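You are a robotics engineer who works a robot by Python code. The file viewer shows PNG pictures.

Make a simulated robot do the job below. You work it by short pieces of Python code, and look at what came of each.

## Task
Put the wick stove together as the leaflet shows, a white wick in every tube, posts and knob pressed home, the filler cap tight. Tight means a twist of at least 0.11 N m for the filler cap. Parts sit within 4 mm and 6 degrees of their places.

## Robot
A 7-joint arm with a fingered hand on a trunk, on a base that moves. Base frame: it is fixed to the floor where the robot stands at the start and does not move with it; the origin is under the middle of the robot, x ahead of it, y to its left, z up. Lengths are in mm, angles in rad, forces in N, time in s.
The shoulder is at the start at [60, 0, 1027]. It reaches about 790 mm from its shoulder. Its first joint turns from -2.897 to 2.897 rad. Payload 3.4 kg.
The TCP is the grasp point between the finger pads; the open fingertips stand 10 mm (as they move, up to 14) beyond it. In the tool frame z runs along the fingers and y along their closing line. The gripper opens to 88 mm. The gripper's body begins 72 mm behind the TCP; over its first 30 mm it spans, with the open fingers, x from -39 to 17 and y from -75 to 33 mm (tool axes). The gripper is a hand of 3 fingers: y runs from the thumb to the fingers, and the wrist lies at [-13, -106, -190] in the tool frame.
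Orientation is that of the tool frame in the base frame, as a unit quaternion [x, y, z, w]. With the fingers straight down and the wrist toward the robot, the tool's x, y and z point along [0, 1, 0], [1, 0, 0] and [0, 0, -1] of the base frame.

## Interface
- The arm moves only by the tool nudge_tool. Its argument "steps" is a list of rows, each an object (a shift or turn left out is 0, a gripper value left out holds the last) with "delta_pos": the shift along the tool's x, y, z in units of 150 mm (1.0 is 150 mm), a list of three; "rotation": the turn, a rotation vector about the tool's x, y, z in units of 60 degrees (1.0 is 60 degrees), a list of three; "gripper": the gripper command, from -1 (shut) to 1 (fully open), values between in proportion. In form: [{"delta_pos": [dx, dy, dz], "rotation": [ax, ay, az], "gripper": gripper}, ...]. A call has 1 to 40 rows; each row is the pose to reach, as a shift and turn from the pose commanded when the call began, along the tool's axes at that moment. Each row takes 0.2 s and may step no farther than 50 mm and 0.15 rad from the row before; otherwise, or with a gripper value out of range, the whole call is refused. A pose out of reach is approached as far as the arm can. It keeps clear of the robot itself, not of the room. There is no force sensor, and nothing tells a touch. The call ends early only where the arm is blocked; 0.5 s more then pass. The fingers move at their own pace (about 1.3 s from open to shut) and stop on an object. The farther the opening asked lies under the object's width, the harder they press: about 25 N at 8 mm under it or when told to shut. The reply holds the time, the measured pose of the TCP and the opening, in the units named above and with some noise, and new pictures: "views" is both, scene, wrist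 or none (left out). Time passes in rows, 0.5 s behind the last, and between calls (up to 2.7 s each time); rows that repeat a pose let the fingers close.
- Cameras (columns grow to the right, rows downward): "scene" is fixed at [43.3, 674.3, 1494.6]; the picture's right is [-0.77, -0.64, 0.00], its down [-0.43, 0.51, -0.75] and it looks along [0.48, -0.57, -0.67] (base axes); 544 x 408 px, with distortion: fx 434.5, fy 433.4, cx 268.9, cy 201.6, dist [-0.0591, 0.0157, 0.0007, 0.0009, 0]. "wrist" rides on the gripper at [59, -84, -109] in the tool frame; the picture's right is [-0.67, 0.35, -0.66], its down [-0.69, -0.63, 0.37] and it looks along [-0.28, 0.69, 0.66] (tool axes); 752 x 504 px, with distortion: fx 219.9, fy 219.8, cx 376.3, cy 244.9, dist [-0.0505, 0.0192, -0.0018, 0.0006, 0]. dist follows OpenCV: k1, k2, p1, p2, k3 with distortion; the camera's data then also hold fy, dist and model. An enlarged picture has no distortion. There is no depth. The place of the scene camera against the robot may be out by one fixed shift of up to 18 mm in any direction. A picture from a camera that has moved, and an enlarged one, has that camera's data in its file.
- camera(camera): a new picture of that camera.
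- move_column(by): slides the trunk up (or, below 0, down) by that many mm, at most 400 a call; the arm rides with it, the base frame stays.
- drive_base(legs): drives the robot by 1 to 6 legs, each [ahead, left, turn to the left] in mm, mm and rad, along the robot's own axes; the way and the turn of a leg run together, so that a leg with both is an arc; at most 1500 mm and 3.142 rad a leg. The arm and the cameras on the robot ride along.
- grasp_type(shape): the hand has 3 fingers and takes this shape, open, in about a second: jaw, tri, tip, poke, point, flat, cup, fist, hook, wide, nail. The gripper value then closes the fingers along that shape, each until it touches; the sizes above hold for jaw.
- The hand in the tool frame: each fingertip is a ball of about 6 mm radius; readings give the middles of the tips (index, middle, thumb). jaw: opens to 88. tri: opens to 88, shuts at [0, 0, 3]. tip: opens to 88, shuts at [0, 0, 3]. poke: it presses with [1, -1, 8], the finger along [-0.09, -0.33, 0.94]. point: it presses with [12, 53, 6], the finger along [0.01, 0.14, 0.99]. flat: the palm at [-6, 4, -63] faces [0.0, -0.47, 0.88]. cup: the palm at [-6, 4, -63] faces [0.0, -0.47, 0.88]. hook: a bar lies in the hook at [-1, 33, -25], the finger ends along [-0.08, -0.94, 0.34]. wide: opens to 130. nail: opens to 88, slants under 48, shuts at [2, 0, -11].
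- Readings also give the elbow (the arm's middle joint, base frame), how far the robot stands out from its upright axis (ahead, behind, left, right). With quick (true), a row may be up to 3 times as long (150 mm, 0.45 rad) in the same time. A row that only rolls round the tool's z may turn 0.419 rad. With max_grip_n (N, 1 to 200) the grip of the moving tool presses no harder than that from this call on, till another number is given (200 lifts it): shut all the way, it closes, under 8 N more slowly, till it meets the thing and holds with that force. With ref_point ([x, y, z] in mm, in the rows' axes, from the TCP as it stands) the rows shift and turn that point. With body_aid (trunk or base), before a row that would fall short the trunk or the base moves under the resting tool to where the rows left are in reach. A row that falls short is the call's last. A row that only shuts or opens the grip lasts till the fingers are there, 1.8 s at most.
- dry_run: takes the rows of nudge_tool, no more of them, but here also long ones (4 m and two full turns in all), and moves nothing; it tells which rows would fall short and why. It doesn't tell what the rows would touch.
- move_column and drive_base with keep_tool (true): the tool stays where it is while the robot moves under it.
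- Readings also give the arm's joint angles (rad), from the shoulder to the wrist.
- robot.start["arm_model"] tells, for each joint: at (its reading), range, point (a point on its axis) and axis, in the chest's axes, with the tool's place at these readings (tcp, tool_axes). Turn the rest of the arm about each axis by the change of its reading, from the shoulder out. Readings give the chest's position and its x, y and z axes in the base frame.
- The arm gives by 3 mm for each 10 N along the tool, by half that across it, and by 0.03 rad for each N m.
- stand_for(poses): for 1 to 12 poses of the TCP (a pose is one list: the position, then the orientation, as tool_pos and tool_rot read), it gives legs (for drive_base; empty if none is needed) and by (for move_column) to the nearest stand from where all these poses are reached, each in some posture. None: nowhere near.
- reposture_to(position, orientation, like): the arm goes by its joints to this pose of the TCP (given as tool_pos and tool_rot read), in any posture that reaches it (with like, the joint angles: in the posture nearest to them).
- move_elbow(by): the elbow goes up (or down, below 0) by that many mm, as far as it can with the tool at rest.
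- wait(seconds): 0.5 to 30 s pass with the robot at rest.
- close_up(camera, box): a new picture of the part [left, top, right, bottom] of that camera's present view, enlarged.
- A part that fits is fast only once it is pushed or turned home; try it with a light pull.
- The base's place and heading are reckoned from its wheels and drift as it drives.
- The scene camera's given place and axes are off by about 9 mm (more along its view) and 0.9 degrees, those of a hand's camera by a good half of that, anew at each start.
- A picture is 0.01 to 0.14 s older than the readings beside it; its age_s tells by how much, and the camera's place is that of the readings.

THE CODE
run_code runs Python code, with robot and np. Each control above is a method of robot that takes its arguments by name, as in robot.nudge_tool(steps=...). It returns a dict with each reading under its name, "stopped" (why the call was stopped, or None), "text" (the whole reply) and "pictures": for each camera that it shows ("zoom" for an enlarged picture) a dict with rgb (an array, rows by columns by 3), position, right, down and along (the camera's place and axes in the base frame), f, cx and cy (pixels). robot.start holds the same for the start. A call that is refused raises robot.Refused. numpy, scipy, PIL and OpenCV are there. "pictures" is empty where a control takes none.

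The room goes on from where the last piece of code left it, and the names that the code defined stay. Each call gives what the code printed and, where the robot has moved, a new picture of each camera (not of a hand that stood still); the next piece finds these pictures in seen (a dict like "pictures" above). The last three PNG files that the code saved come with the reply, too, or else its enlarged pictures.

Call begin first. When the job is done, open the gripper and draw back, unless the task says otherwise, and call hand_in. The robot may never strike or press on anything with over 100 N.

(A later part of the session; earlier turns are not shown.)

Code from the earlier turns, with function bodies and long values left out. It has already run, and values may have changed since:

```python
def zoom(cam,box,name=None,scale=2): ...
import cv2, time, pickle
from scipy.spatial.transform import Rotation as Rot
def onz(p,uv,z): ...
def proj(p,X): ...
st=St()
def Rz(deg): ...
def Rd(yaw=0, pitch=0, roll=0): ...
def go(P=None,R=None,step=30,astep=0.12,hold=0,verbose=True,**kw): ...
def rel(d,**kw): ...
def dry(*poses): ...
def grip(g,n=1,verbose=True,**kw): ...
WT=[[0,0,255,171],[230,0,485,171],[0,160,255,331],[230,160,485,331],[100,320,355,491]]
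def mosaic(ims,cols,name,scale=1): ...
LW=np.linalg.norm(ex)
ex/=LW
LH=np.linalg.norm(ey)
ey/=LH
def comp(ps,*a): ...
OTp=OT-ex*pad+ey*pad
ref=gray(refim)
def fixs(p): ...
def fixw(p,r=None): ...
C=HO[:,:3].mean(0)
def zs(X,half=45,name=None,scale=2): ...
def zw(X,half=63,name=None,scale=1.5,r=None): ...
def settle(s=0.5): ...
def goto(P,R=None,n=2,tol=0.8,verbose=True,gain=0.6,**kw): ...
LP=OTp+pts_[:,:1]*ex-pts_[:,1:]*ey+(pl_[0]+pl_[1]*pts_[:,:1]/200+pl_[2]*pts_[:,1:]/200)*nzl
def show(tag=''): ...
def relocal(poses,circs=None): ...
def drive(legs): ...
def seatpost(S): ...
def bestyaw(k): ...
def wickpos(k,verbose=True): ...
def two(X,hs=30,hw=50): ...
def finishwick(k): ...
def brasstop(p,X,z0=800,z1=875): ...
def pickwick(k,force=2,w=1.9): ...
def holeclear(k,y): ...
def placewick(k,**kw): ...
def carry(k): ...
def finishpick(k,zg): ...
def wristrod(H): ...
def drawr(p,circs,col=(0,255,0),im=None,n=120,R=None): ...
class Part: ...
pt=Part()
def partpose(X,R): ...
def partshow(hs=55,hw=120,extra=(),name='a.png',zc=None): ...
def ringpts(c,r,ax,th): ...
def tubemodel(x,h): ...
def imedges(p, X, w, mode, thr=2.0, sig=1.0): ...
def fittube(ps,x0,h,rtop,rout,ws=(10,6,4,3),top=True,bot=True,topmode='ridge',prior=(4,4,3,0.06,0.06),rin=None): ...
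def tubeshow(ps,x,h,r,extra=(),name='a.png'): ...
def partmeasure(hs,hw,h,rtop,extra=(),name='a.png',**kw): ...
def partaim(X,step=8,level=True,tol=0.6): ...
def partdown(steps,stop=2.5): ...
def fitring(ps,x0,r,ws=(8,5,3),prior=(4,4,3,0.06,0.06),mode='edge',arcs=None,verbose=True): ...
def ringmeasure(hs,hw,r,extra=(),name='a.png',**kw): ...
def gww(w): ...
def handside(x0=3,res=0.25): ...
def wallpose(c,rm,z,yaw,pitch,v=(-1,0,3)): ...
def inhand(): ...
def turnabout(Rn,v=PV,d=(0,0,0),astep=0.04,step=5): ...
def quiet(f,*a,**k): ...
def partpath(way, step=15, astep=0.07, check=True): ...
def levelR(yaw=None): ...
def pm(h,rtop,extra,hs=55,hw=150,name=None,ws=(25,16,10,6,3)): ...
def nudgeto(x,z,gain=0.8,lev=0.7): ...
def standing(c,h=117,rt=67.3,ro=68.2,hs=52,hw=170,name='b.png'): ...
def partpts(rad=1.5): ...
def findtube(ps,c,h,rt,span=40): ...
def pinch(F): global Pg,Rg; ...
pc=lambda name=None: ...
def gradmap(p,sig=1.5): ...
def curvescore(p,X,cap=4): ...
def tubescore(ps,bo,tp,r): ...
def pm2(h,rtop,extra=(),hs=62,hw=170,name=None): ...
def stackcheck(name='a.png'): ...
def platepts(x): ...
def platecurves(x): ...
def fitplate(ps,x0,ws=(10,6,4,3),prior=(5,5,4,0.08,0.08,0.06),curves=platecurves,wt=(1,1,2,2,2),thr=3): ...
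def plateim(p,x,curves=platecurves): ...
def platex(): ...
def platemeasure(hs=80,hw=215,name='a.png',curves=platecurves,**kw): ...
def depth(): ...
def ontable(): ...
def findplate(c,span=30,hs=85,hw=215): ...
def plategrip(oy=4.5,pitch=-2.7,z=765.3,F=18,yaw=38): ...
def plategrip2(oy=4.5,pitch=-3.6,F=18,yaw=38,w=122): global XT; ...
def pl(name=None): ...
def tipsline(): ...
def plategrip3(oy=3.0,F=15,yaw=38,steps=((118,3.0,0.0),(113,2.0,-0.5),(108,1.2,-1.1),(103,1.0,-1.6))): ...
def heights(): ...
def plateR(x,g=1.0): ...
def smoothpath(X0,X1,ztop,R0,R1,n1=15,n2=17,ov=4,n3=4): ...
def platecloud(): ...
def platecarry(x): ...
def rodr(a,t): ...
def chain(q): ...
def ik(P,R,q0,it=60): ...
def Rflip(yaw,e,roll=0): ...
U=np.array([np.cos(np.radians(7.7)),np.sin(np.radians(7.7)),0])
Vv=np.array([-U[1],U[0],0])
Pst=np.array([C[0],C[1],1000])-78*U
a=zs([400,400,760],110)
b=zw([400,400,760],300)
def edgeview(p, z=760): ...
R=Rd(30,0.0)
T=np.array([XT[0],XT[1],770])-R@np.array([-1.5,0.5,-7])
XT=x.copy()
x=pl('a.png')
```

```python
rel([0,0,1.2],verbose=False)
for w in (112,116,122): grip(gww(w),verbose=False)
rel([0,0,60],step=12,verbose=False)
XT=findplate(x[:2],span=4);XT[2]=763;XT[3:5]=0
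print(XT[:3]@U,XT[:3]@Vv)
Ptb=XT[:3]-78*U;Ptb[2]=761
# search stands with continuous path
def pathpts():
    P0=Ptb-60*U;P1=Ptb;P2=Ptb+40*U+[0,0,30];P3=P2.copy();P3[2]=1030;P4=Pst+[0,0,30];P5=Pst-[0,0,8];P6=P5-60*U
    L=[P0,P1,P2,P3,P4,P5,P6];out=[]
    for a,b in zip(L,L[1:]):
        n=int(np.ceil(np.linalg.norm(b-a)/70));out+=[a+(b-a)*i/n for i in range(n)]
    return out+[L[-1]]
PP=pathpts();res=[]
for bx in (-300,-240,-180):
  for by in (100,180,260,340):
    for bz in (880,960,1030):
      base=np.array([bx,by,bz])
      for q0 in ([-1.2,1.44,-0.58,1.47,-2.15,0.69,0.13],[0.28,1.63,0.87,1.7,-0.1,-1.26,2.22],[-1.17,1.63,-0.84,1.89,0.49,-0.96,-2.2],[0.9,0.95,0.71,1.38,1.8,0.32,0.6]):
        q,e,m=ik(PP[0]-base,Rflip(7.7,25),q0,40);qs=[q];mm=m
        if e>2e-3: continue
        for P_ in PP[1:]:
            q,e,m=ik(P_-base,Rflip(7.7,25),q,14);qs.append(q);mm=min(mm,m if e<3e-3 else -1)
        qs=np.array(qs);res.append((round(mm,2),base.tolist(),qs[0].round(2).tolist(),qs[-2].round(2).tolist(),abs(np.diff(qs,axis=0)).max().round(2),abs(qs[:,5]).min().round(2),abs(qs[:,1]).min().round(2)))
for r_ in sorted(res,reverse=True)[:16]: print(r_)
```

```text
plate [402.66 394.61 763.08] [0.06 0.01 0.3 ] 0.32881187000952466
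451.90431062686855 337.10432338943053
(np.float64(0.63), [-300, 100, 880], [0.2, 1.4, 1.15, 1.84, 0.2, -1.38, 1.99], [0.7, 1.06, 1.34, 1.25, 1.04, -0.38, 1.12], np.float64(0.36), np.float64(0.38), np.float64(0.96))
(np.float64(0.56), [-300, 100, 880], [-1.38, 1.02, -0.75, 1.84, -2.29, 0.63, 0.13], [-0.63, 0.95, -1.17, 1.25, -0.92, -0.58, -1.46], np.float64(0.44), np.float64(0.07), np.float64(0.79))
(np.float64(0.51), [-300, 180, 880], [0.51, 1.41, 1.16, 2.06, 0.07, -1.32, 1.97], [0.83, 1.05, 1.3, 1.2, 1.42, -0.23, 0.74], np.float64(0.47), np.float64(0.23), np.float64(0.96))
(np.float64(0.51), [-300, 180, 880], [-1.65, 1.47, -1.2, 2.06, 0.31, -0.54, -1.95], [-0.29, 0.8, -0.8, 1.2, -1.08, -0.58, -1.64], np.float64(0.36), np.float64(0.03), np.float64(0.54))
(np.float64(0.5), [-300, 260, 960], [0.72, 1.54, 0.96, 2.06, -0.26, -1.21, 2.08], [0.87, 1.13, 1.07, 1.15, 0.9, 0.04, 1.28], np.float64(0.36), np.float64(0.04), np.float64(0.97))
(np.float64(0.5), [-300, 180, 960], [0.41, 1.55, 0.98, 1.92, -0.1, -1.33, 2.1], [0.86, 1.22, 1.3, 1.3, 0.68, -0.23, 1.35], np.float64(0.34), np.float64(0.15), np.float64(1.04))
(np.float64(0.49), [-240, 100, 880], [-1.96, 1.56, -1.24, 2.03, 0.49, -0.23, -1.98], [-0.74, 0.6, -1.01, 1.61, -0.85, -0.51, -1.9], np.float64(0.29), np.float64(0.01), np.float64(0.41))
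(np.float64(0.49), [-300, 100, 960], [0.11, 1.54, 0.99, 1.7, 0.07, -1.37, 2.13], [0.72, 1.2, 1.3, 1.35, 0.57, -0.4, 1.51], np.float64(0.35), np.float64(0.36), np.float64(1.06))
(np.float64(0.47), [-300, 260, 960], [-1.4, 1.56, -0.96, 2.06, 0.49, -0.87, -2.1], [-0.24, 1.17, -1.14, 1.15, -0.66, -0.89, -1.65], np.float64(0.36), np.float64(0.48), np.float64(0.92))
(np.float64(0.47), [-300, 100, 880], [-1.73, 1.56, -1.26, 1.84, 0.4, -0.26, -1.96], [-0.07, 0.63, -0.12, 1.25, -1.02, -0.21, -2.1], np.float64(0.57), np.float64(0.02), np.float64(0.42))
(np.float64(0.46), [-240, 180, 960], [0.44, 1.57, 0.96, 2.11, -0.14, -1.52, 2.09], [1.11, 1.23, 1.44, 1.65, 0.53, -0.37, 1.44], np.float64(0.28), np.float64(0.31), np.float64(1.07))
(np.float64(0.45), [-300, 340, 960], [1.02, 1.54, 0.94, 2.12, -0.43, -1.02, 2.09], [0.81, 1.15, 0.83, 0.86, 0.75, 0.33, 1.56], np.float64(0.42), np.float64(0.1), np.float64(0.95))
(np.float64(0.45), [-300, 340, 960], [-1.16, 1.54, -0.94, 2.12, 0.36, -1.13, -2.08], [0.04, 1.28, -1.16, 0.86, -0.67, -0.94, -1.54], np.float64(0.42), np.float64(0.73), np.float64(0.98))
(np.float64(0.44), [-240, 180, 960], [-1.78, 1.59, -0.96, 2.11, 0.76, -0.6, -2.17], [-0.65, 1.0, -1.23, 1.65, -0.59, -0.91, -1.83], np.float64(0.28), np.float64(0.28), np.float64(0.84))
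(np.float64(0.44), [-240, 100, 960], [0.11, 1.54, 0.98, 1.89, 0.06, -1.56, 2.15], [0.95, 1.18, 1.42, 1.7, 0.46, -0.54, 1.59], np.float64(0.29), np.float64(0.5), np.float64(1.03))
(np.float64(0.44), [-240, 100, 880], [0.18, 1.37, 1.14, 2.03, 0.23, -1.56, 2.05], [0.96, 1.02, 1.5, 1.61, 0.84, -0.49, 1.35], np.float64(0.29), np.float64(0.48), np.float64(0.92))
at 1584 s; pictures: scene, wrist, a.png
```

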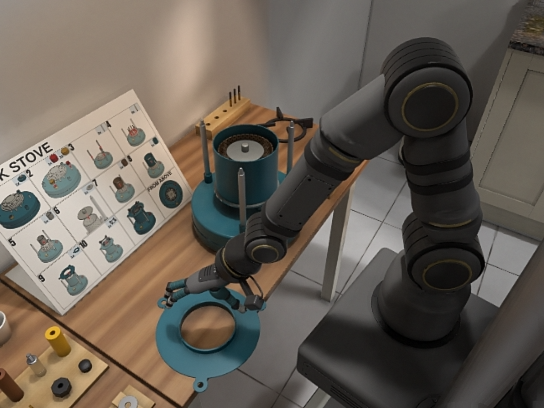

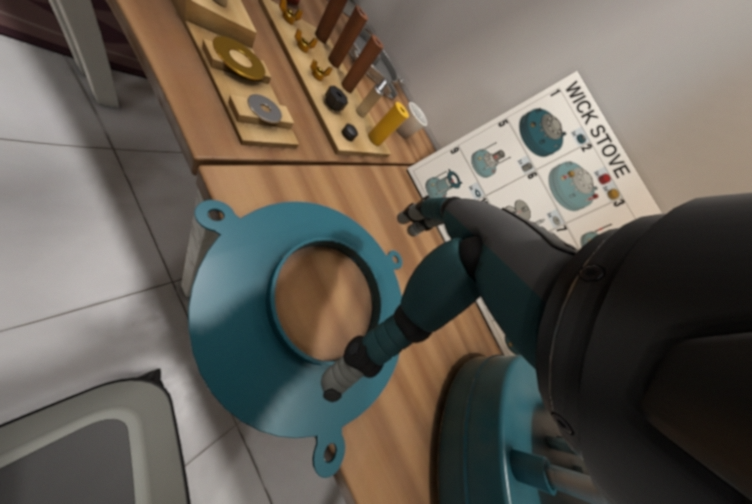

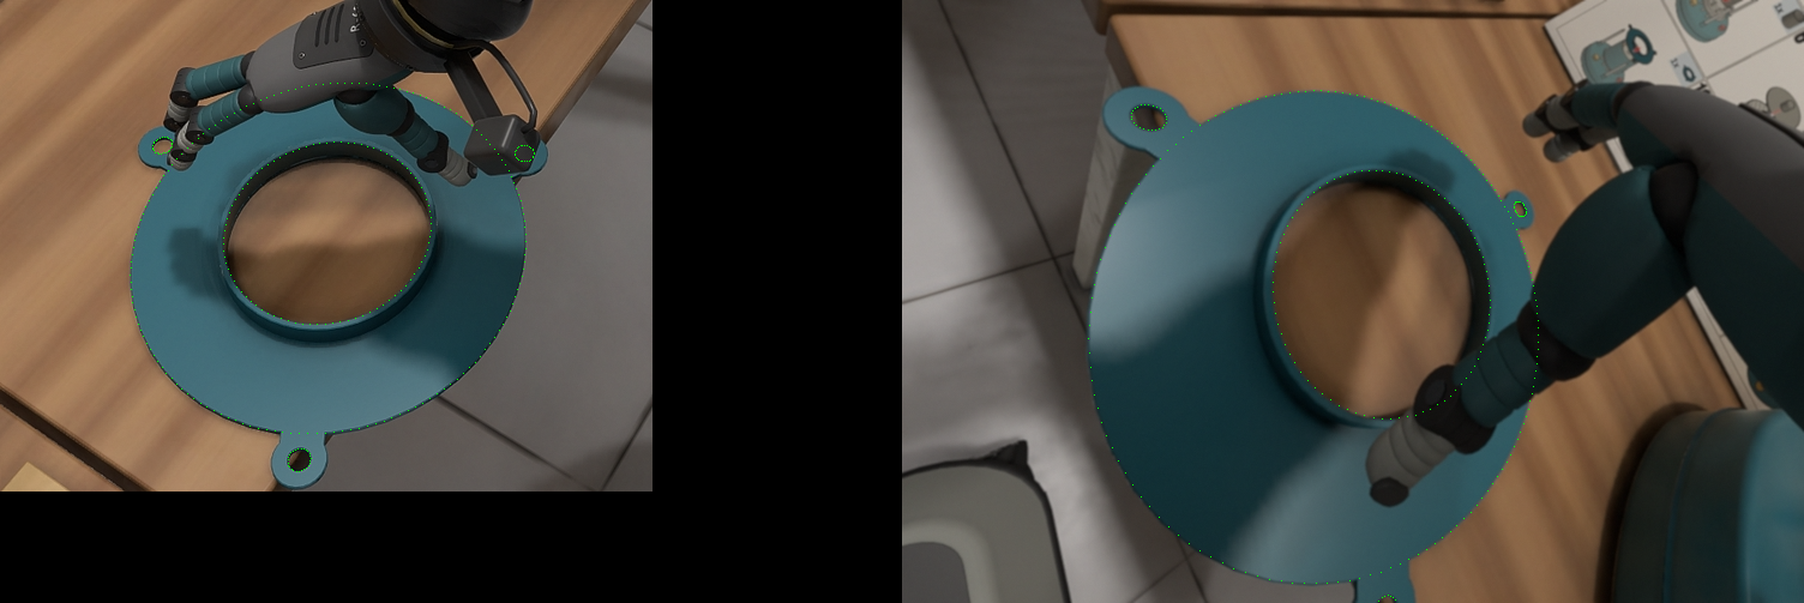

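```python
go(st.P+[-20,20,110],verbose=False)
st.r=robot.grasp_type(shape='tri');st.g=1
for P_,R_ in (([250,480,960],Rd(120,15)),([200,500,960],Rd(140,15)),([150,520,960],Rd(150,20))):
    print(dry((P_,R_)))
```

```text
every row is in reach
fingertips at the last pose, as now bent (base frame): [[223.0, 524.0, 973.0], [236.0, 531.0, 972.0], [278.0, 442.0, 947.0]]
every row is in reach
fingertips at the last pose, as now bent (base frame): [[162.0, 531.0, 972.0], [171.0, 542.0, 971.0], [241.0, 473.0, 947.0]]
every row is in reach
fingertips at the last pose, as now bent (base frame): [[109.0, 543.0, 976.0], [116.0, 555.0, 975.0], [195.0, 501.0, 943.0]]
at 1586 s; pictures: scene, wrist
```

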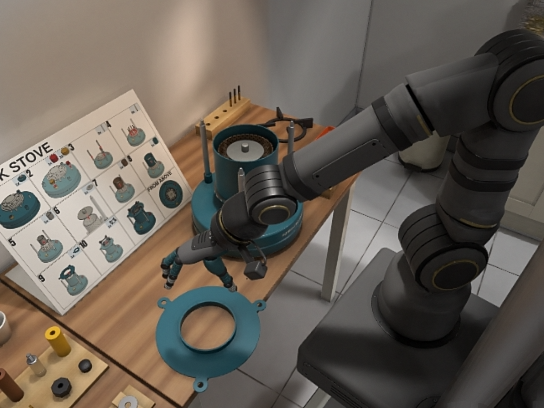

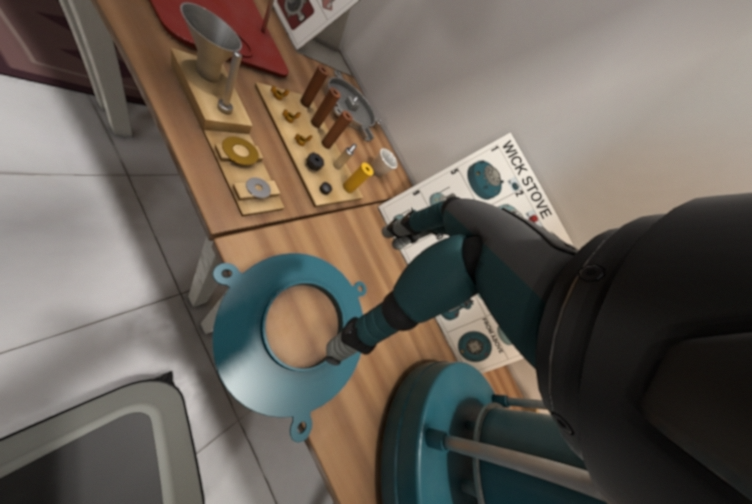

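```python
go([300,470,960],Rd(70,10),verbose=False);go([250,480,960],Rd(125,15))
```

```text
t 1591.1 P [253.89 488.79 961.72] dev [3.89 8.79 1.72] aerr [ 0.65 -0.36 -0.23] w 87.5 stop None
at 1591 s; pictures: scene, wrist
```

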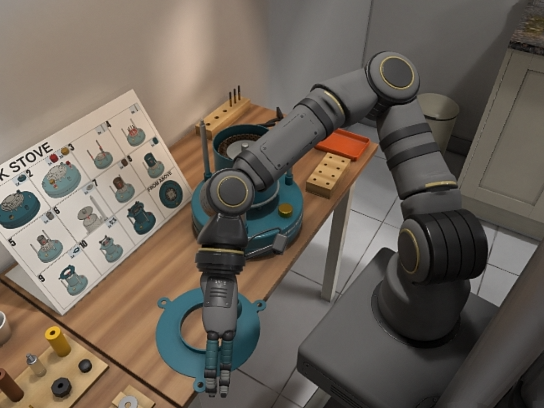

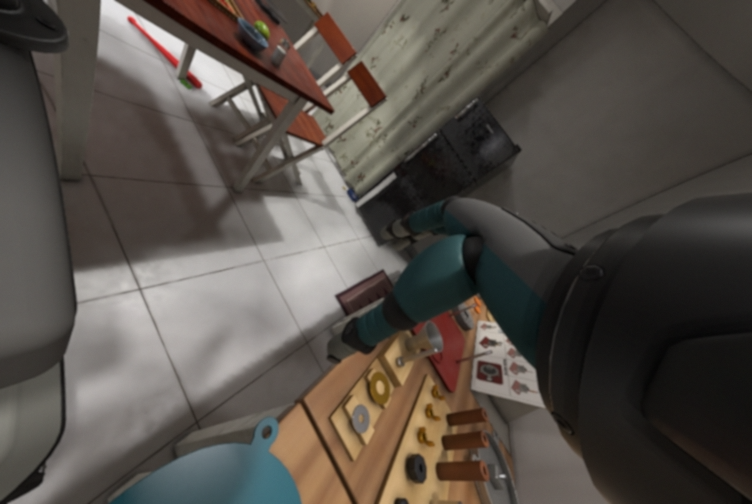

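```python
p=fixw(seen['wrist'])
for uv in ((70,180),(238,190),(181,78),(335,110)):
    print(uv,onz(p,uv,0))
print(dry(([200,540,960],Rd(160,15))),dry(([200,560,960],Rd(185,10))))
```

```text
(70, 180) [-613.    456.77    0.  ]
(238, 190) [-711.47 1054.42    0.  ]
(181, 78) [-1626.88   934.12     0.  ]
(335, 110) [-2938.4   3229.79     0.  ]
would fall short: row 1 (row 1: joint 1 at its end (1 is at the shoulder); short by 23.0 mm and 0.175 rad; another posture of the arm reaches the last pose; with body_aid the robot looks for a place from which the rows are in reach)
fingertips at the last pose, as now bent (base frame): [[157.0, 555.0, 972.0], [160.0, 568.0, 972.0], [249.0, 529.0, 948.0]] would fall short: row 1 (row 1: joint 1 at its end (1 is at the shoulder); short by 52.0 mm and 0.576 rad; another posture of the arm reaches the last pose; with body_aid the robot looks for a place from which the rows are in reach)
fingertips at the last pose, as now bent (base frame): [[156.0, 554.0, 968.0], [154.0, 568.0, 967.0], [253.0, 569.0, 953.0]]
at 1591 s; pictures: scene, wrist
```

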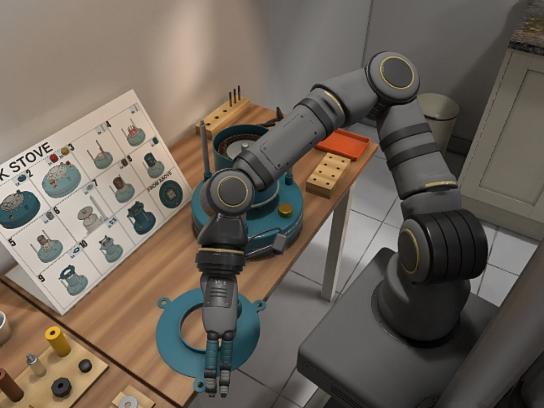

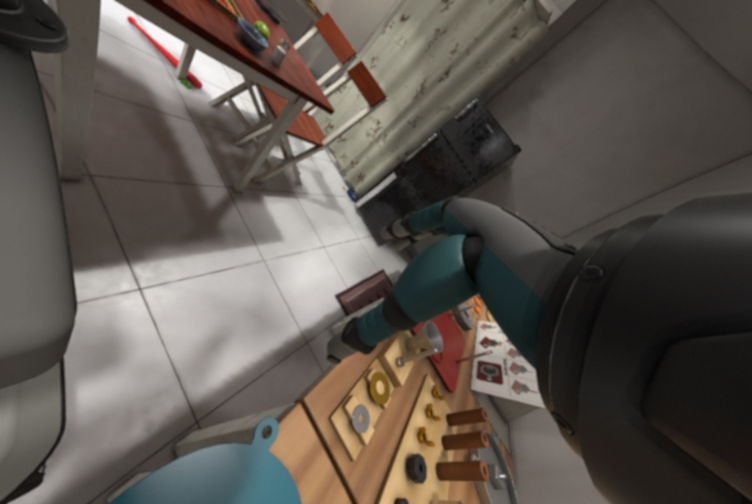

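```python
go([215,560,980],Rd(125,15),verbose=False)
drive([[-35,-170,0]])
p=fixw(robot.camera(camera='wrist')['pictures']['wrist'])
im=p['rgb'].copy()
for (bx,by),col in (((-260,90),(0,255,0)),):
    cs=np.array([[bx-268,by-255],[bx-268,by+277],[bx+268,by+277],[bx+268,by-255],[bx-268,by-255]])
    for a,b in zip(cs,cs[1:]):
        for t in np.linspace(0,1,30):
            X=np.array([*(a+(b-a)*t),0])
            if (X-p['position'])@p['along']>200:
                u=proj(p,X)[0]
                if abs(u).max()<2000: cv2.circle(im,(int(u[0]),int(u[1])),1,col,-1)
mosaic([im],1,'a.png',1.5)
```

```text
None [13.9, 14.4, 0.007]
after drive t 1594.4 P [184.79 401.97 982.1 ] dev [4.25 7.69 3.28] aerr [ 0.66 -0.37 -0.29] w 87.5 stop None
at 1594 s; pictures: scene, wrist, a.png
```

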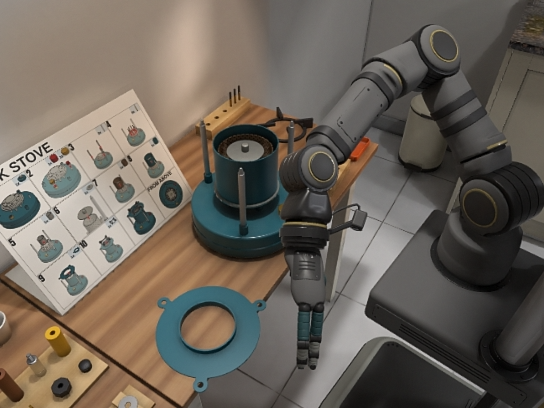

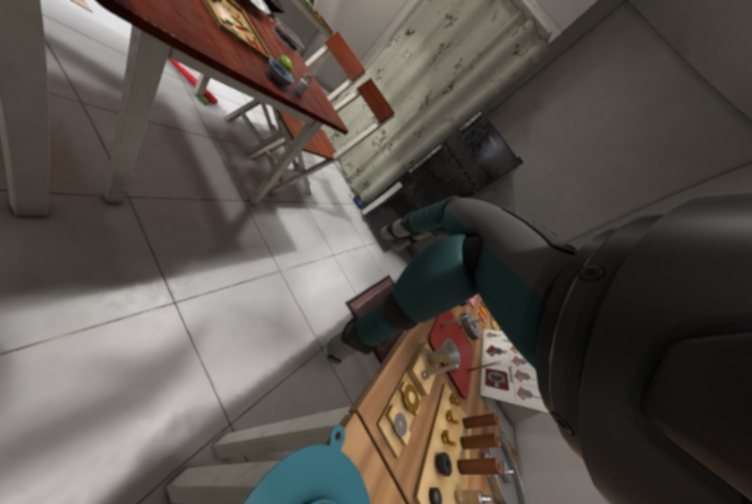

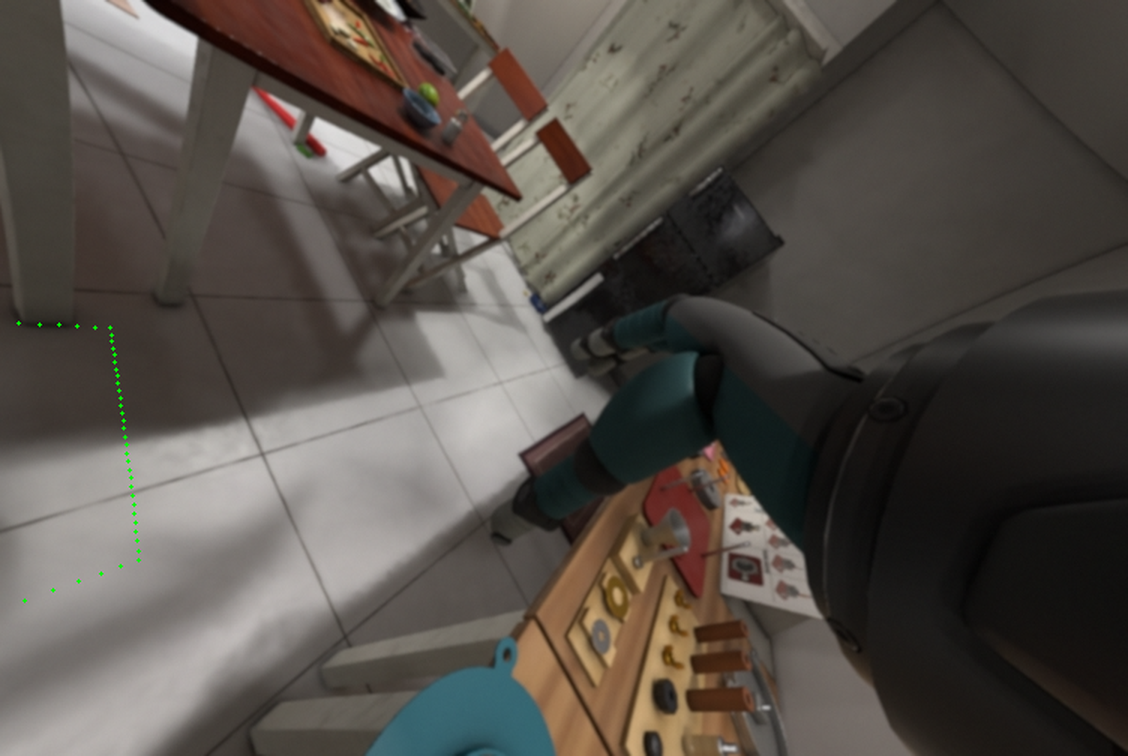

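```python
p=fixw(seen['wrist'])
for uv in ((30,215),(115,203)): print(uv,onz(p,uv,0))
print(dry(([215,440,1000],Rd(140,25))),dry(([215,440,1000],Rd(140,25,-20))),dry(([215,440,1000],Rd(140,25,20))))
for R_ in (Rd(140,25),Rd(140,25,-20),Rd(140,25,20)): print(R_@np.array([-0.28,0.69,0.66]))
```

```text
(30, 215) [-533.18  298.38    0.  ]
(115, 203) [-613.41  462.78    0.  ]
would fall short: row 1 (row 1: joint 1 at its end (1 is at the shoulder); short by 39.0 mm and 0.209 rad; another posture of the arm reaches the last pose; with body_aid the robot looks for a place from which the rows are in reach)
fingertips at the last pose, as now bent (base frame): [[181.0, 467.0, 1023.0], [189.0, 479.0, 1023.0], [255.0, 415.0, 982.0]] every row is in reach
fingertips at the last pose, as now bent (base frame): [[181.0, 469.0, 1021.0], [190.0, 479.0, 1025.0], [255.0, 415.0, 982.0]] would fall short: row 1 (row 1: joint 1 at its end (1 is at the shoulder); short by 50.0 mm and 0.436 rad; another posture of the arm reaches the last pose; with body_aid the robot looks for a place from which the rows are in reach)
fingertips at the last pose, as now bent (base frame): [[182.0, 467.0, 1025.0], [187.0, 479.0, 1021.0], [255.0, 415.0, 982.0]]
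[-0.51  0.8  -0.31]
[-0.33  0.92 -0.18]
[-0.69  0.63 -0.36]
at 1594 s; pictures: scene, wrist
```

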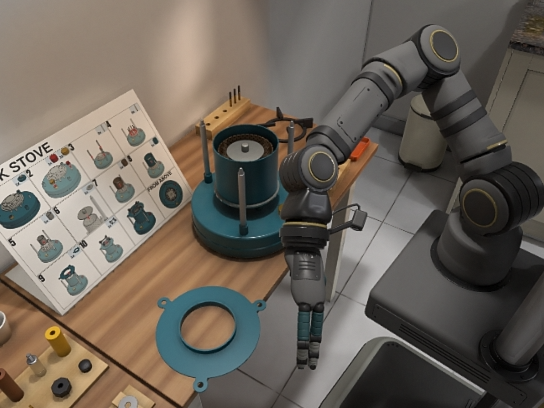

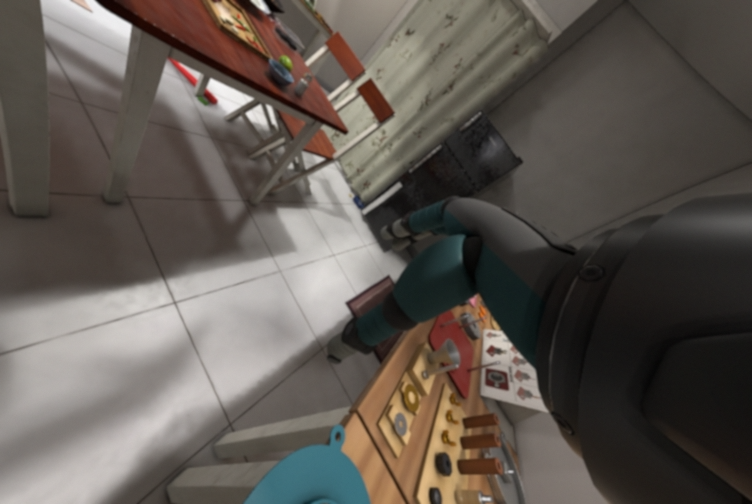

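```python
q=np.array(st.r['joint angles']);print(q,st.r['chest position'])
def tochest(P,R):
    Cx=np.array(st.r['chest axes']).T;Pb=st.CR.T@(np.array(P,float)-st.Ct);return Cx.T@(Pb-st.r['chest position']),Cx.T@st.CR.T@R
for P_,R_ in (([170,440,1000],Rd(160,15)),([120,460,1000],Rd(170,15))):
    for q0 in (q,np.array([-1.2,0.6,0,2.1,0,0,0]),np.array([-1.2,0.6,0,2.1,0,0,-1.5])):
        qq,e,m=ik(*tochest(P_,R_),q0);print(qq.round(2),round(e,4),round(m,2),chain(qq)[2][3])
```

```text
[-2.76 -0.87 -1.52  2.06 -0.12  0.63 -1.07] [9.6, 13.8, 1029.9]
[-2.86 -1.09 -1.6   1.59 -0.22  1.22 -1.33] 0.5781 0.0 [292.65 -31.34 120.07]
[-0.17  1.04  1.43  1.46 -0.14  1.26 -1.4 ] 0.0 0.75 [279.65  70.64 126.96]
[-0.28  0.78  1.09  1.46  0.25  1.27 -1.65] 0.0 0.73 [239.12  81.24 174.99]
[-2.86 -1.09 -1.59  1.6  -0.21  1.25 -1.35] 0.7846 0.0 [292.68 -31.34 120.02]
[-0.38  1.06  1.39  1.34 -0.14  1.34 -1.44] 0.0 0.67 [262.76 115.31 121.96]
[-0.47  0.84  1.08  1.34  0.2   1.34 -1.64] 0.0 0.67 [230.13 119.2  161.52]
at 1594 s; pictures: none, as the robot has not moved
```

```python
def repost(P,R,like):
    P=np.array(P,float);Pb=st.CR.T@(P-st.Ct);qq=Rot.from_matrix(st.CR.T@R).as_quat()
    st.r=robot.reposture_to(position=Pb.tolist(),orientation=qq.tolist(),like=[float(v) for v in like]);settle()
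    st.P=P.copy();st.R=R.copy();print(st.r['stopped'],st.r['joint angles']);show('repost')
repost([170,440,1000],Rd(160,15),[-0.28,0.78,1.09,1.46,0.25,1.27,-1.65])
```

```text
None [-0.269, 0.763, 1.086, 1.466, 0.258, 1.272, -1.658]
repost t 1599.8 P [ 169.8   440.57 1000.23] dev [-0.2   0.57  0.23] aerr [-0.03 -0.21 -0.11] w 87.5 stop None
at 1600 s; pictures: scene, wrist
```

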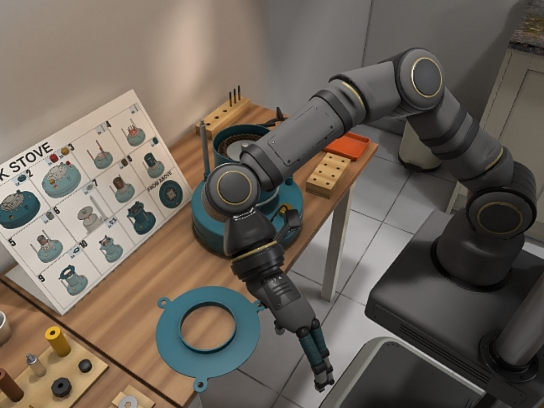

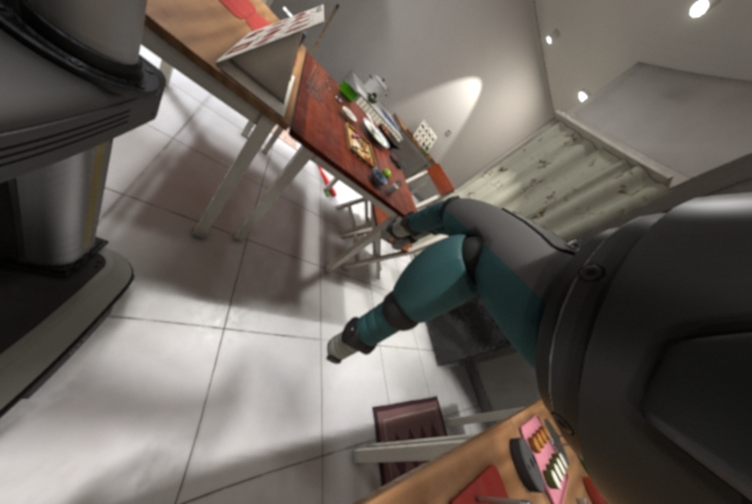

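```python
p=fixw(zoom('wrist',[100,0,400,201],'a.png',2))
p0=fixw(seen['wrist'])
for uv in ((200,237),(238,238)): print('leg',onz(p0,uv,0))
for uv in ((289,124),(220,65),(147,14),(301,47)): print(uv,onz(p0,uv,760))
print(st.r['stands out'])
```

```text
leg [-538.96  310.63    0.  ]
leg [-633.96  458.34    0.  ]
(289, 124) [-509.7   353.97  760.  ]
(220, 65) [-514.17  145.98  760.  ]
(147, 14) [-462.77   26.58  760.  ]
(301, 47) [-1525.53   188.45   760.  ]
[367.0, 279.0, 455.0, 271.0]
at 1600 s; pictures: a.png
```

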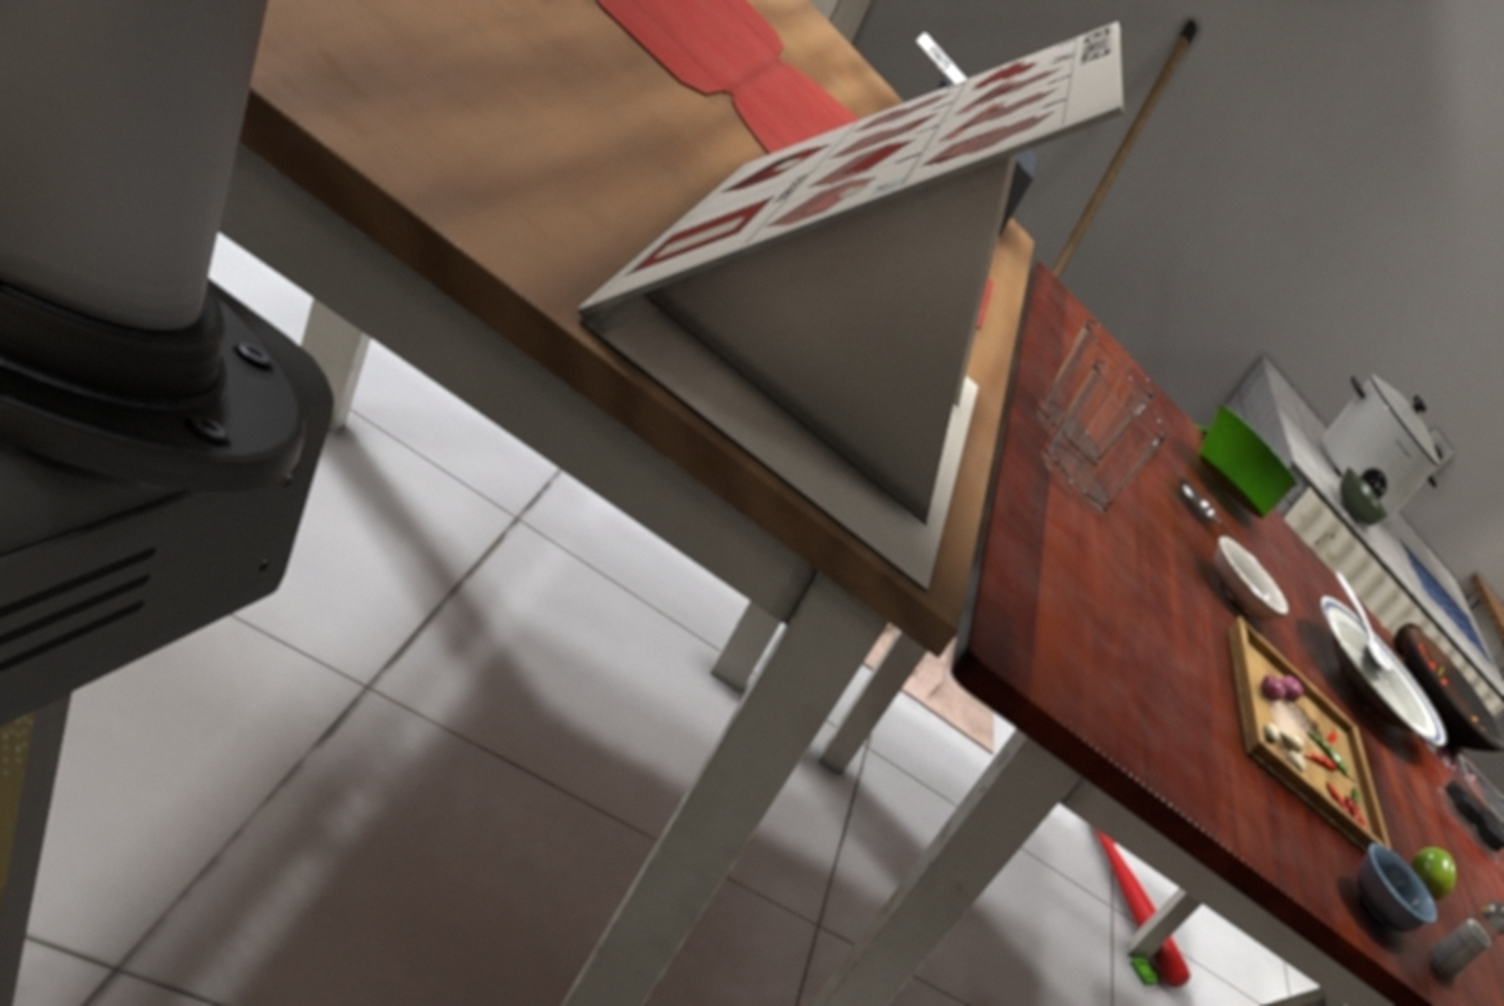

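```python
res=[]
for bx in (-110,-60):
  for by in (-100,-20,60,140):
    if (bx-268)*U[0]+(by-255)*U[1]<-425: continue
    for bz in (800,880,960,1040):
      base=np.array([bx,by,bz])
      for q0 in ([-1.2,1.44,-0.58,1.47,-2.15,0.69,0.13],[0.2,1.4,1.15,1.84,0.2,-1.38,1.99],[-1.65,1.47,-1.2,2.06,0.31,-0.54,-1.95]):
        q,e,m=ik(PP[0]-base,Rflip(7.7,25),q0,40);qs=[q];mm=m
        if e>2e-3: continue
        for P_ in PP[1:]:
            q,e,m=ik(P_-base,Rflip(7.7,25),q,14);qs.append(q);mm=min(mm,m if e<3e-3 else -1)
        qs=np.array(qs);res.append((float(round(mm,2)),base.tolist(),qs[0].round(2).tolist(),qs[-2].round(2).tolist(),float(abs(np.diff(qs,axis=0)).max().round(2)),float(abs(qs[:,5]).min().round(2)),float(abs(qs[:,1]).min().round(2)),(chain(qs[1])[2][3]+base).round().tolist()))
for r_ in sorted(res,reverse=True)[:16]: print(r_)
```

```text
(0.5, [-110, -100, 800], [-1.67, 0.87, -0.44, 1.47, -1.36, 0.97, -0.9], [-1.12, 0.06, -0.56, 1.8, -1.64, 0.41, -1.37], 0.49, 0.41, 0.04, [-26.0, 129.0, 926.0])
(0.47, [-110, -100, 800], [-2.15, 1.45, -1.39, 1.47, -0.02, 0.56, -1.58], [-1.91, 0.44, -1.6, 1.8, -0.86, 0.07, -1.81], 0.49, 0.07, 0.29, [-113.0, 153.0, 825.0])
(0.45, [-110, -100, 800], [-0.8, 1.01, 0.82, 1.47, 1.0, -1.56, 2.13], [0.31, 0.08, 0.92, 1.8, 1.44, -0.49, 1.76], 0.49, 0.33, 0.05, [105.0, 83.0, 907.0])
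(0.42, [-60, -100, 800], [-1.0, 0.91, 0.65, 1.51, 1.19, -1.56, 2.22], [-0.14, -0.12, 0.49, 1.96, 1.53, -0.47, 1.79], 0.39, 0.46, 0.04, [117.0, 96.0, 930.0])
(0.42, [-60, -100, 800], [-1.74, 0.83, -0.37, 1.51, -1.35, 1.09, -0.88], [-1.23, -0.12, -0.53, 1.96, -1.69, 0.58, -1.37], 0.39, 0.58, 0.04, [4.0, 122.0, 939.0])
(0.41, [-110, -20, 800], [-0.61, 0.8, 0.85, 1.88, 1.04, -1.56, 2.32], [0.51, -0.14, 0.82, 1.95, 1.19, -0.15, 2.09], 0.81, 0.06, 0.03, [115.0, 112.0, 956.0])
(0.41, [-110, -20, 800], [-1.74, 0.65, -0.49, 1.88, -1.56, 0.95, -0.66], [-1.15, -0.12, -0.73, 1.95, -1.86, 0.31, -1.29], 0.4, 0.31, 0.02, [-39.0, 176.0, 974.0])
(0.39, [-110, -100, 880], [-1.64, 1.07, -0.4, 1.4, -1.4, 0.97, -0.74], [-1.2, 0.17, -0.67, 1.96, -2.15, 0.45, -0.75], 0.33, 0.41, 0.07, [-21.0, 149.0, 958.0])
(0.38, [-110, -100, 880], [-0.81, 1.24, 0.82, 1.4, 0.84, -1.6, 2.22], [0.35, 0.24, 1.02, 1.96, 1.0, -0.66, 2.14], 0.36, 0.52, 0.12, [115.0, 97.0, 933.0])
(0.38, [-110, -100, 880], [-2.1, 1.56, -1.24, 1.4, -0.19, 0.57, -1.3], [-1.8, 0.87, -1.63, 1.96, -0.72, -0.23, -1.59], 0.33, 0.07, 0.67, [-102.0, 157.0, 871.0])
(0.34, [-110, 60, 800], [-0.31, 0.67, 1.01, 2.23, 1.0, -1.58, 2.43], [0.31, -0.18, 0.38, 2.02, 2.37, 0.11, 0.82], 0.9, 0.08, 0.18, [125.0, 133.0, 982.0])
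(0.34, [-110, 60, 800], [-1.76, 0.45, -0.53, 2.23, -1.76, 0.99, -0.46], [-1.28, -0.34, -0.99, 2.02, -1.98, 0.25, -1.39], 0.48, 0.25, 0.04, [-40.0, 219.0, 1008.0])
(0.29, [-110, -100, 960], [-0.86, 1.47, 0.78, 1.24, 0.72, -1.59, 2.28], [0.37, 0.55, 1.09, 2.05, 0.71, -0.93, 2.23], 0.3, 0.8, 0.39, [108.0, 109.0, 953.0])
(0.29, [-110, -100, 960], [-1.6, 1.3, -0.35, 1.24, -1.41, 1.0, -0.64], [-1.14, 0.35, -0.61, 2.05, -2.45, 0.57, -0.31], 0.3, 0.5, 0.15, [-8.0, 158.0, 977.0])
(0.29, [-110, -100, 960], [-1.98, 1.62, -1.03, 1.24, -0.51, 0.66, -0.97], [-1.73, 1.42, -1.65, 2.05, -0.62, -0.5, -1.16], 0.34, 0.07, 0.88, [-71.0, 159.0, 924.0])
(0.28, [-110, -100, 1040], [-1.01, 1.68, 0.64, 0.95, 0.76, -1.48, 2.36], [0.25, 0.78, 0.93, 2.05, 0.49, -1.11, 2.34], 0.29, 0.98, 0.59, [69.0, 122.0, 965.0])
at 1600 s; pictures: none, as the robot has not moved
```

```python
ps=fixs(seen['scene']) if 'scene' in seen else fixs(robot.camera(camera='scene')['pictures']['scene'])
for uv in ((462,207),(530,240),(420,172),(330,300)): print(uv,onz(ps,uv,0))
print('rear right leg',onz(p0,(100+340/5.01,430/5.01),0))
print(dry(([230,380,1010],Rd(100,10)),([330,250,1060],Rd(40,0))))
```

```text
(462, 207) [  276.82 -1211.84     0.  ]
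(530, 240) [  -68.04 -1196.84     0.  ]
(420, 172) [  570.28 -1342.59     0.  ]
(330, 300) [ 490.25 -303.58    0.  ]
rear right leg [-1502.26  -297.09     0.  ]
every row is in reach
fingertips at the last pose, as now bent (base frame): [[365.0, 284.0, 1058.0], [374.0, 274.0, 1057.0], [294.0, 214.0, 1059.0]]
at 1600 s; pictures: scene, wrist
```

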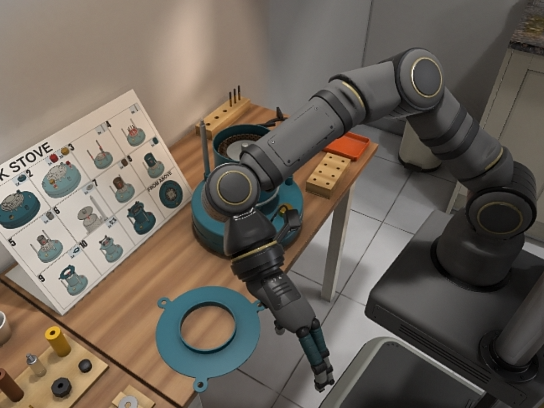

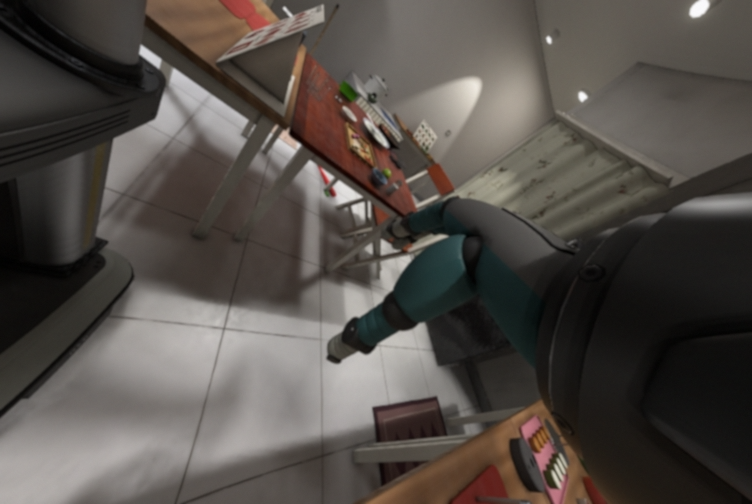

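```python
go([230,380,1010],Rd(100,10),verbose=False);go([330,250,1070],Rd(40,0))
drive([[0,-112,0],[-99,0,0]])
print(st.r['joint angles'],st.r['stands out'])
print(dry(([470,130,1075],Rd(22))),dry(([440,190,1060],Rd(35))))
```

```text
t 1605.2 P [ 330.71  249.21 1069.81] dev [ 0.71 -0.79 -0.19] aerr [ 0.07 -0.04  0.  ] w 87.5 stop None
None [-86.0, -98.0, 0.004]
after drive t 1607.9 P [ 232.79  135.71 1069.19] dev [ 0.71 -0.79 -0.19] aerr [ 0.13 -0.03  0.  ] w 87.5 stop None
[1.698, 0.499, 2.567, 2.157, -0.49, 0.801, 0.375] [381.0, 273.0, 277.0, 271.0]
every row is in reach
fingertips at the last pose, as now bent (base frame): [[516.0, 152.0, 1074.0], [522.0, 139.0, 1073.0], [427.0, 108.0, 1074.0]] every row is in reach
fingertips at the last pose, as now bent (base frame): [[479.0, 221.0, 1059.0], [488.0, 210.0, 1058.0], [402.0, 158.0, 1059.0]]
at 1608 s; pictures: scene, wrist
```

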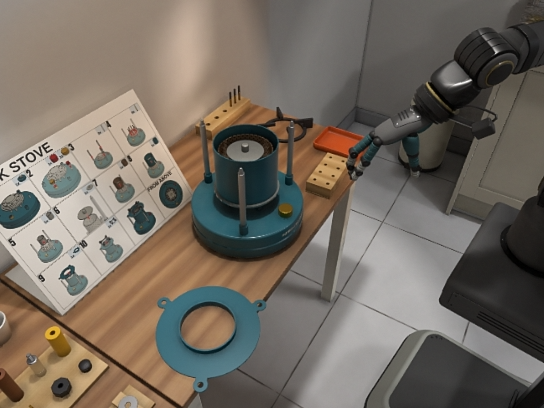

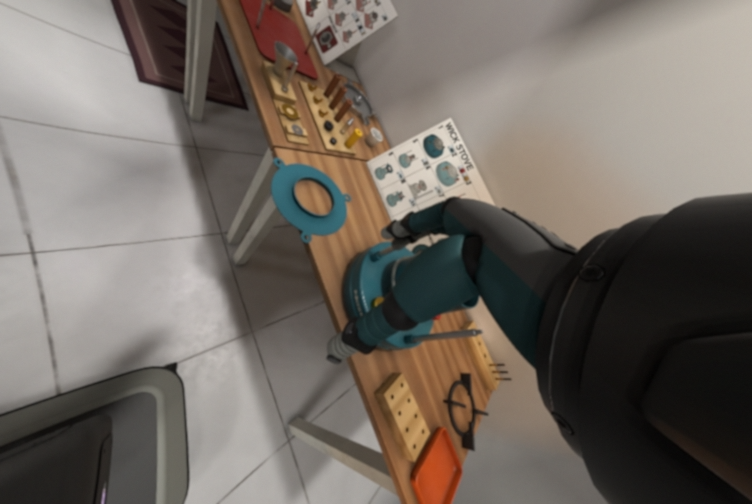

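```python
qq,e,m=ik(*tochest([340,130,1100],Rd(22)),[0,0.3,0.4,1.8,0,0.5,0]);print(qq.round(2),e,m)
repost([340,130,1100],Rd(22),qq)
st.off=np.zeros(3)
relocal([([490,110,1070],Rd(20)),([460,190,1060],Rd(30))],circs=[])
print(st.CR,st.Ct,st.r['joint angles'])
```

```text
[-0.1  -0.09  0.43  1.77 -0.08  0.81  0.19] 2.0617911837704918e-15 0.7962885707158858
None [0.005, -0.094, 0.525, 1.777, -0.058, 0.81, 0.175]
repost t 1611.7 P [ 339.54  130.32 1098.44] dev [-0.46  0.32 -1.56] aerr [-0.08  0.04  0.18] w 87.5 stop None
view 42
Traceback (most recent call last):
  File "code42", line 12, in relocal
    survey2(WT);(Rn,Pn),(Ro,Po)=localize(V[-1],circs)
                                ~~~~~~~~^^^^^^^^^^^^^
  File "code41", line 39, in localize
    Xl,nl=leafobs(ps) if leaf else (np.zeros((0,3)),np.zeros((0,2)))
          ~~~~~~~^^^^
  File "code41", line 32, in leafobs
    OBS=[];matchview(0,ps);o=np.array(OBS).reshape(-1,5);o=o[seen_cnt[o[:,1].astype(int)]>=4]
           ~~~~~~~~~^^^^^^
  File "code11", line 32, in matchview
    c=cv2.matchTemplate(win,T,cv2.TM_CCOEFF_NORMED);_,mx,_,(a,b)=cv2.minMaxLoc(c)
cv2.error: OpenCV(4.12.0) /io/opencv/modules/imgproc/src/templmatch.cpp:587: error: (-215:Assertion failed) corr.rows <= img.rows + templ.rows - 1 && corr.cols <= img.cols + templ.cols - 1 in function 'crossCorr'
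at 1615 s; pictures: scene, wrist, 3050_zoom.png, 3051_zoom.png, 3052_zoom.png
```

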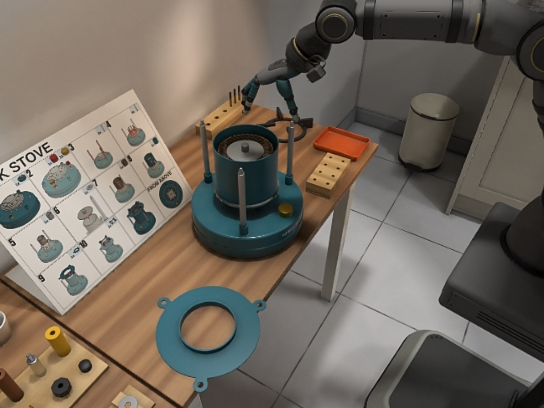

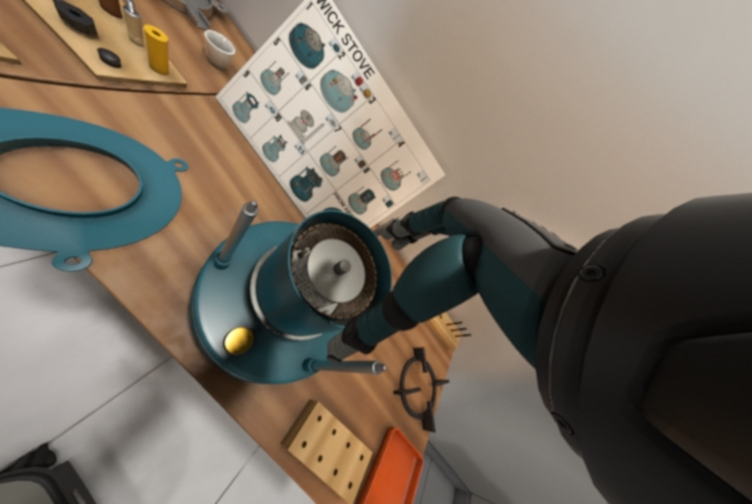

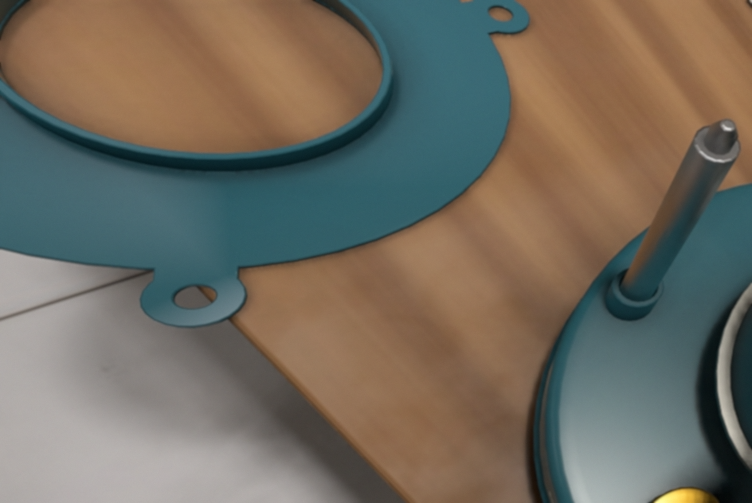

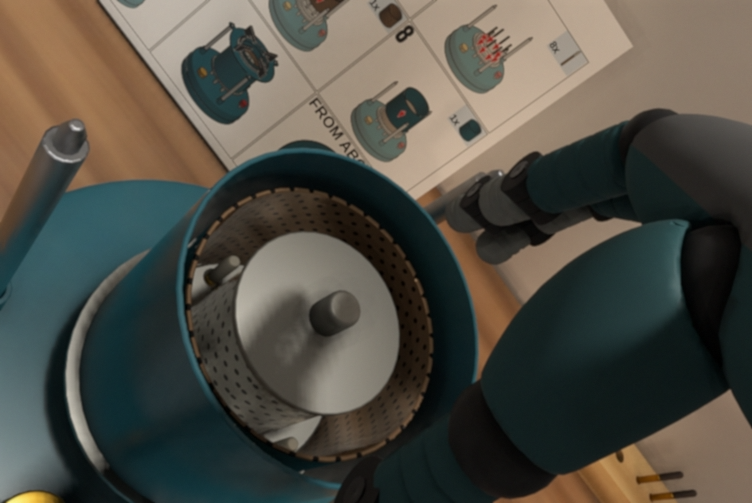

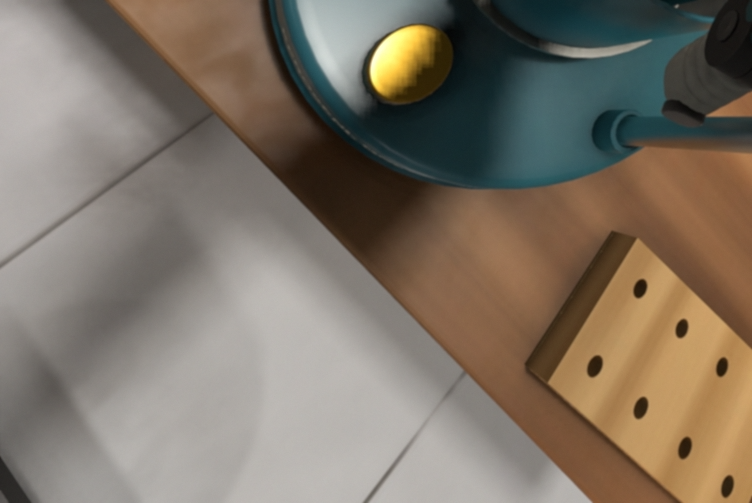

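```python
res=0.5;pad=30
mask_=np.zeros(ref.shape,np.uint8);mask_[int((pad+12)/res):int((pad+LH-12)/res),int((pad+12)/res):int((pad+LW-28)/res)]=255
mask_[int((pad+245)/res):,int((pad+360)/res):]=0
cs=cv2.goodFeaturesToTrack(cv2.GaussianBlur(ref,(0,0),2),140,0.02,34,mask=mask_,blockSize=21).reshape(-1,2).astype(int)
print(len(cs),np.abs(OTp+np.outer(cs[:,0]*res,ex)-np.outer(cs[:,1]*res,ey)-LP).max())
relocal([(None,None),([460,190,1060],Rd(30))],circs=[])
print(st.CR,st.Ct,st.r['joint angles'])
```

```text
105 6.299478246668173
view 43
loc [-3.14 -3.98  0.03  0.02  0.08 -0.04] nleaf 91 nedge 0 med 0.29
view 44
loc [-2.14 -3.35  0.78 -0.06  0.1  -0.07] nleaf 75 nedge 0 med 0.33
dth [-0.04 -0.07] res [[-0.47 -0.3  -0.37]
 [ 0.47  0.3   0.37]]
relocal t 1616.7 P [ 456.77  186.94 1059.25] dev [-0.62  0.69 -1.15] aerr [-0.04 -0.27 -0.3 ] w 87.5 stop None
[[ 1.  0.  0.]
 [-0.  1.  0.]
 [ 0.  0.  1.]] [-5.29  1.03  0.72] [-0.225, 0.487, 0.405, 1.225, -0.264, 0.819, 0.122]
at 1617 s; pictures: scene, wrist, 3066_zoom.png, 3067_zoom.png, 3068_zoom.png
```

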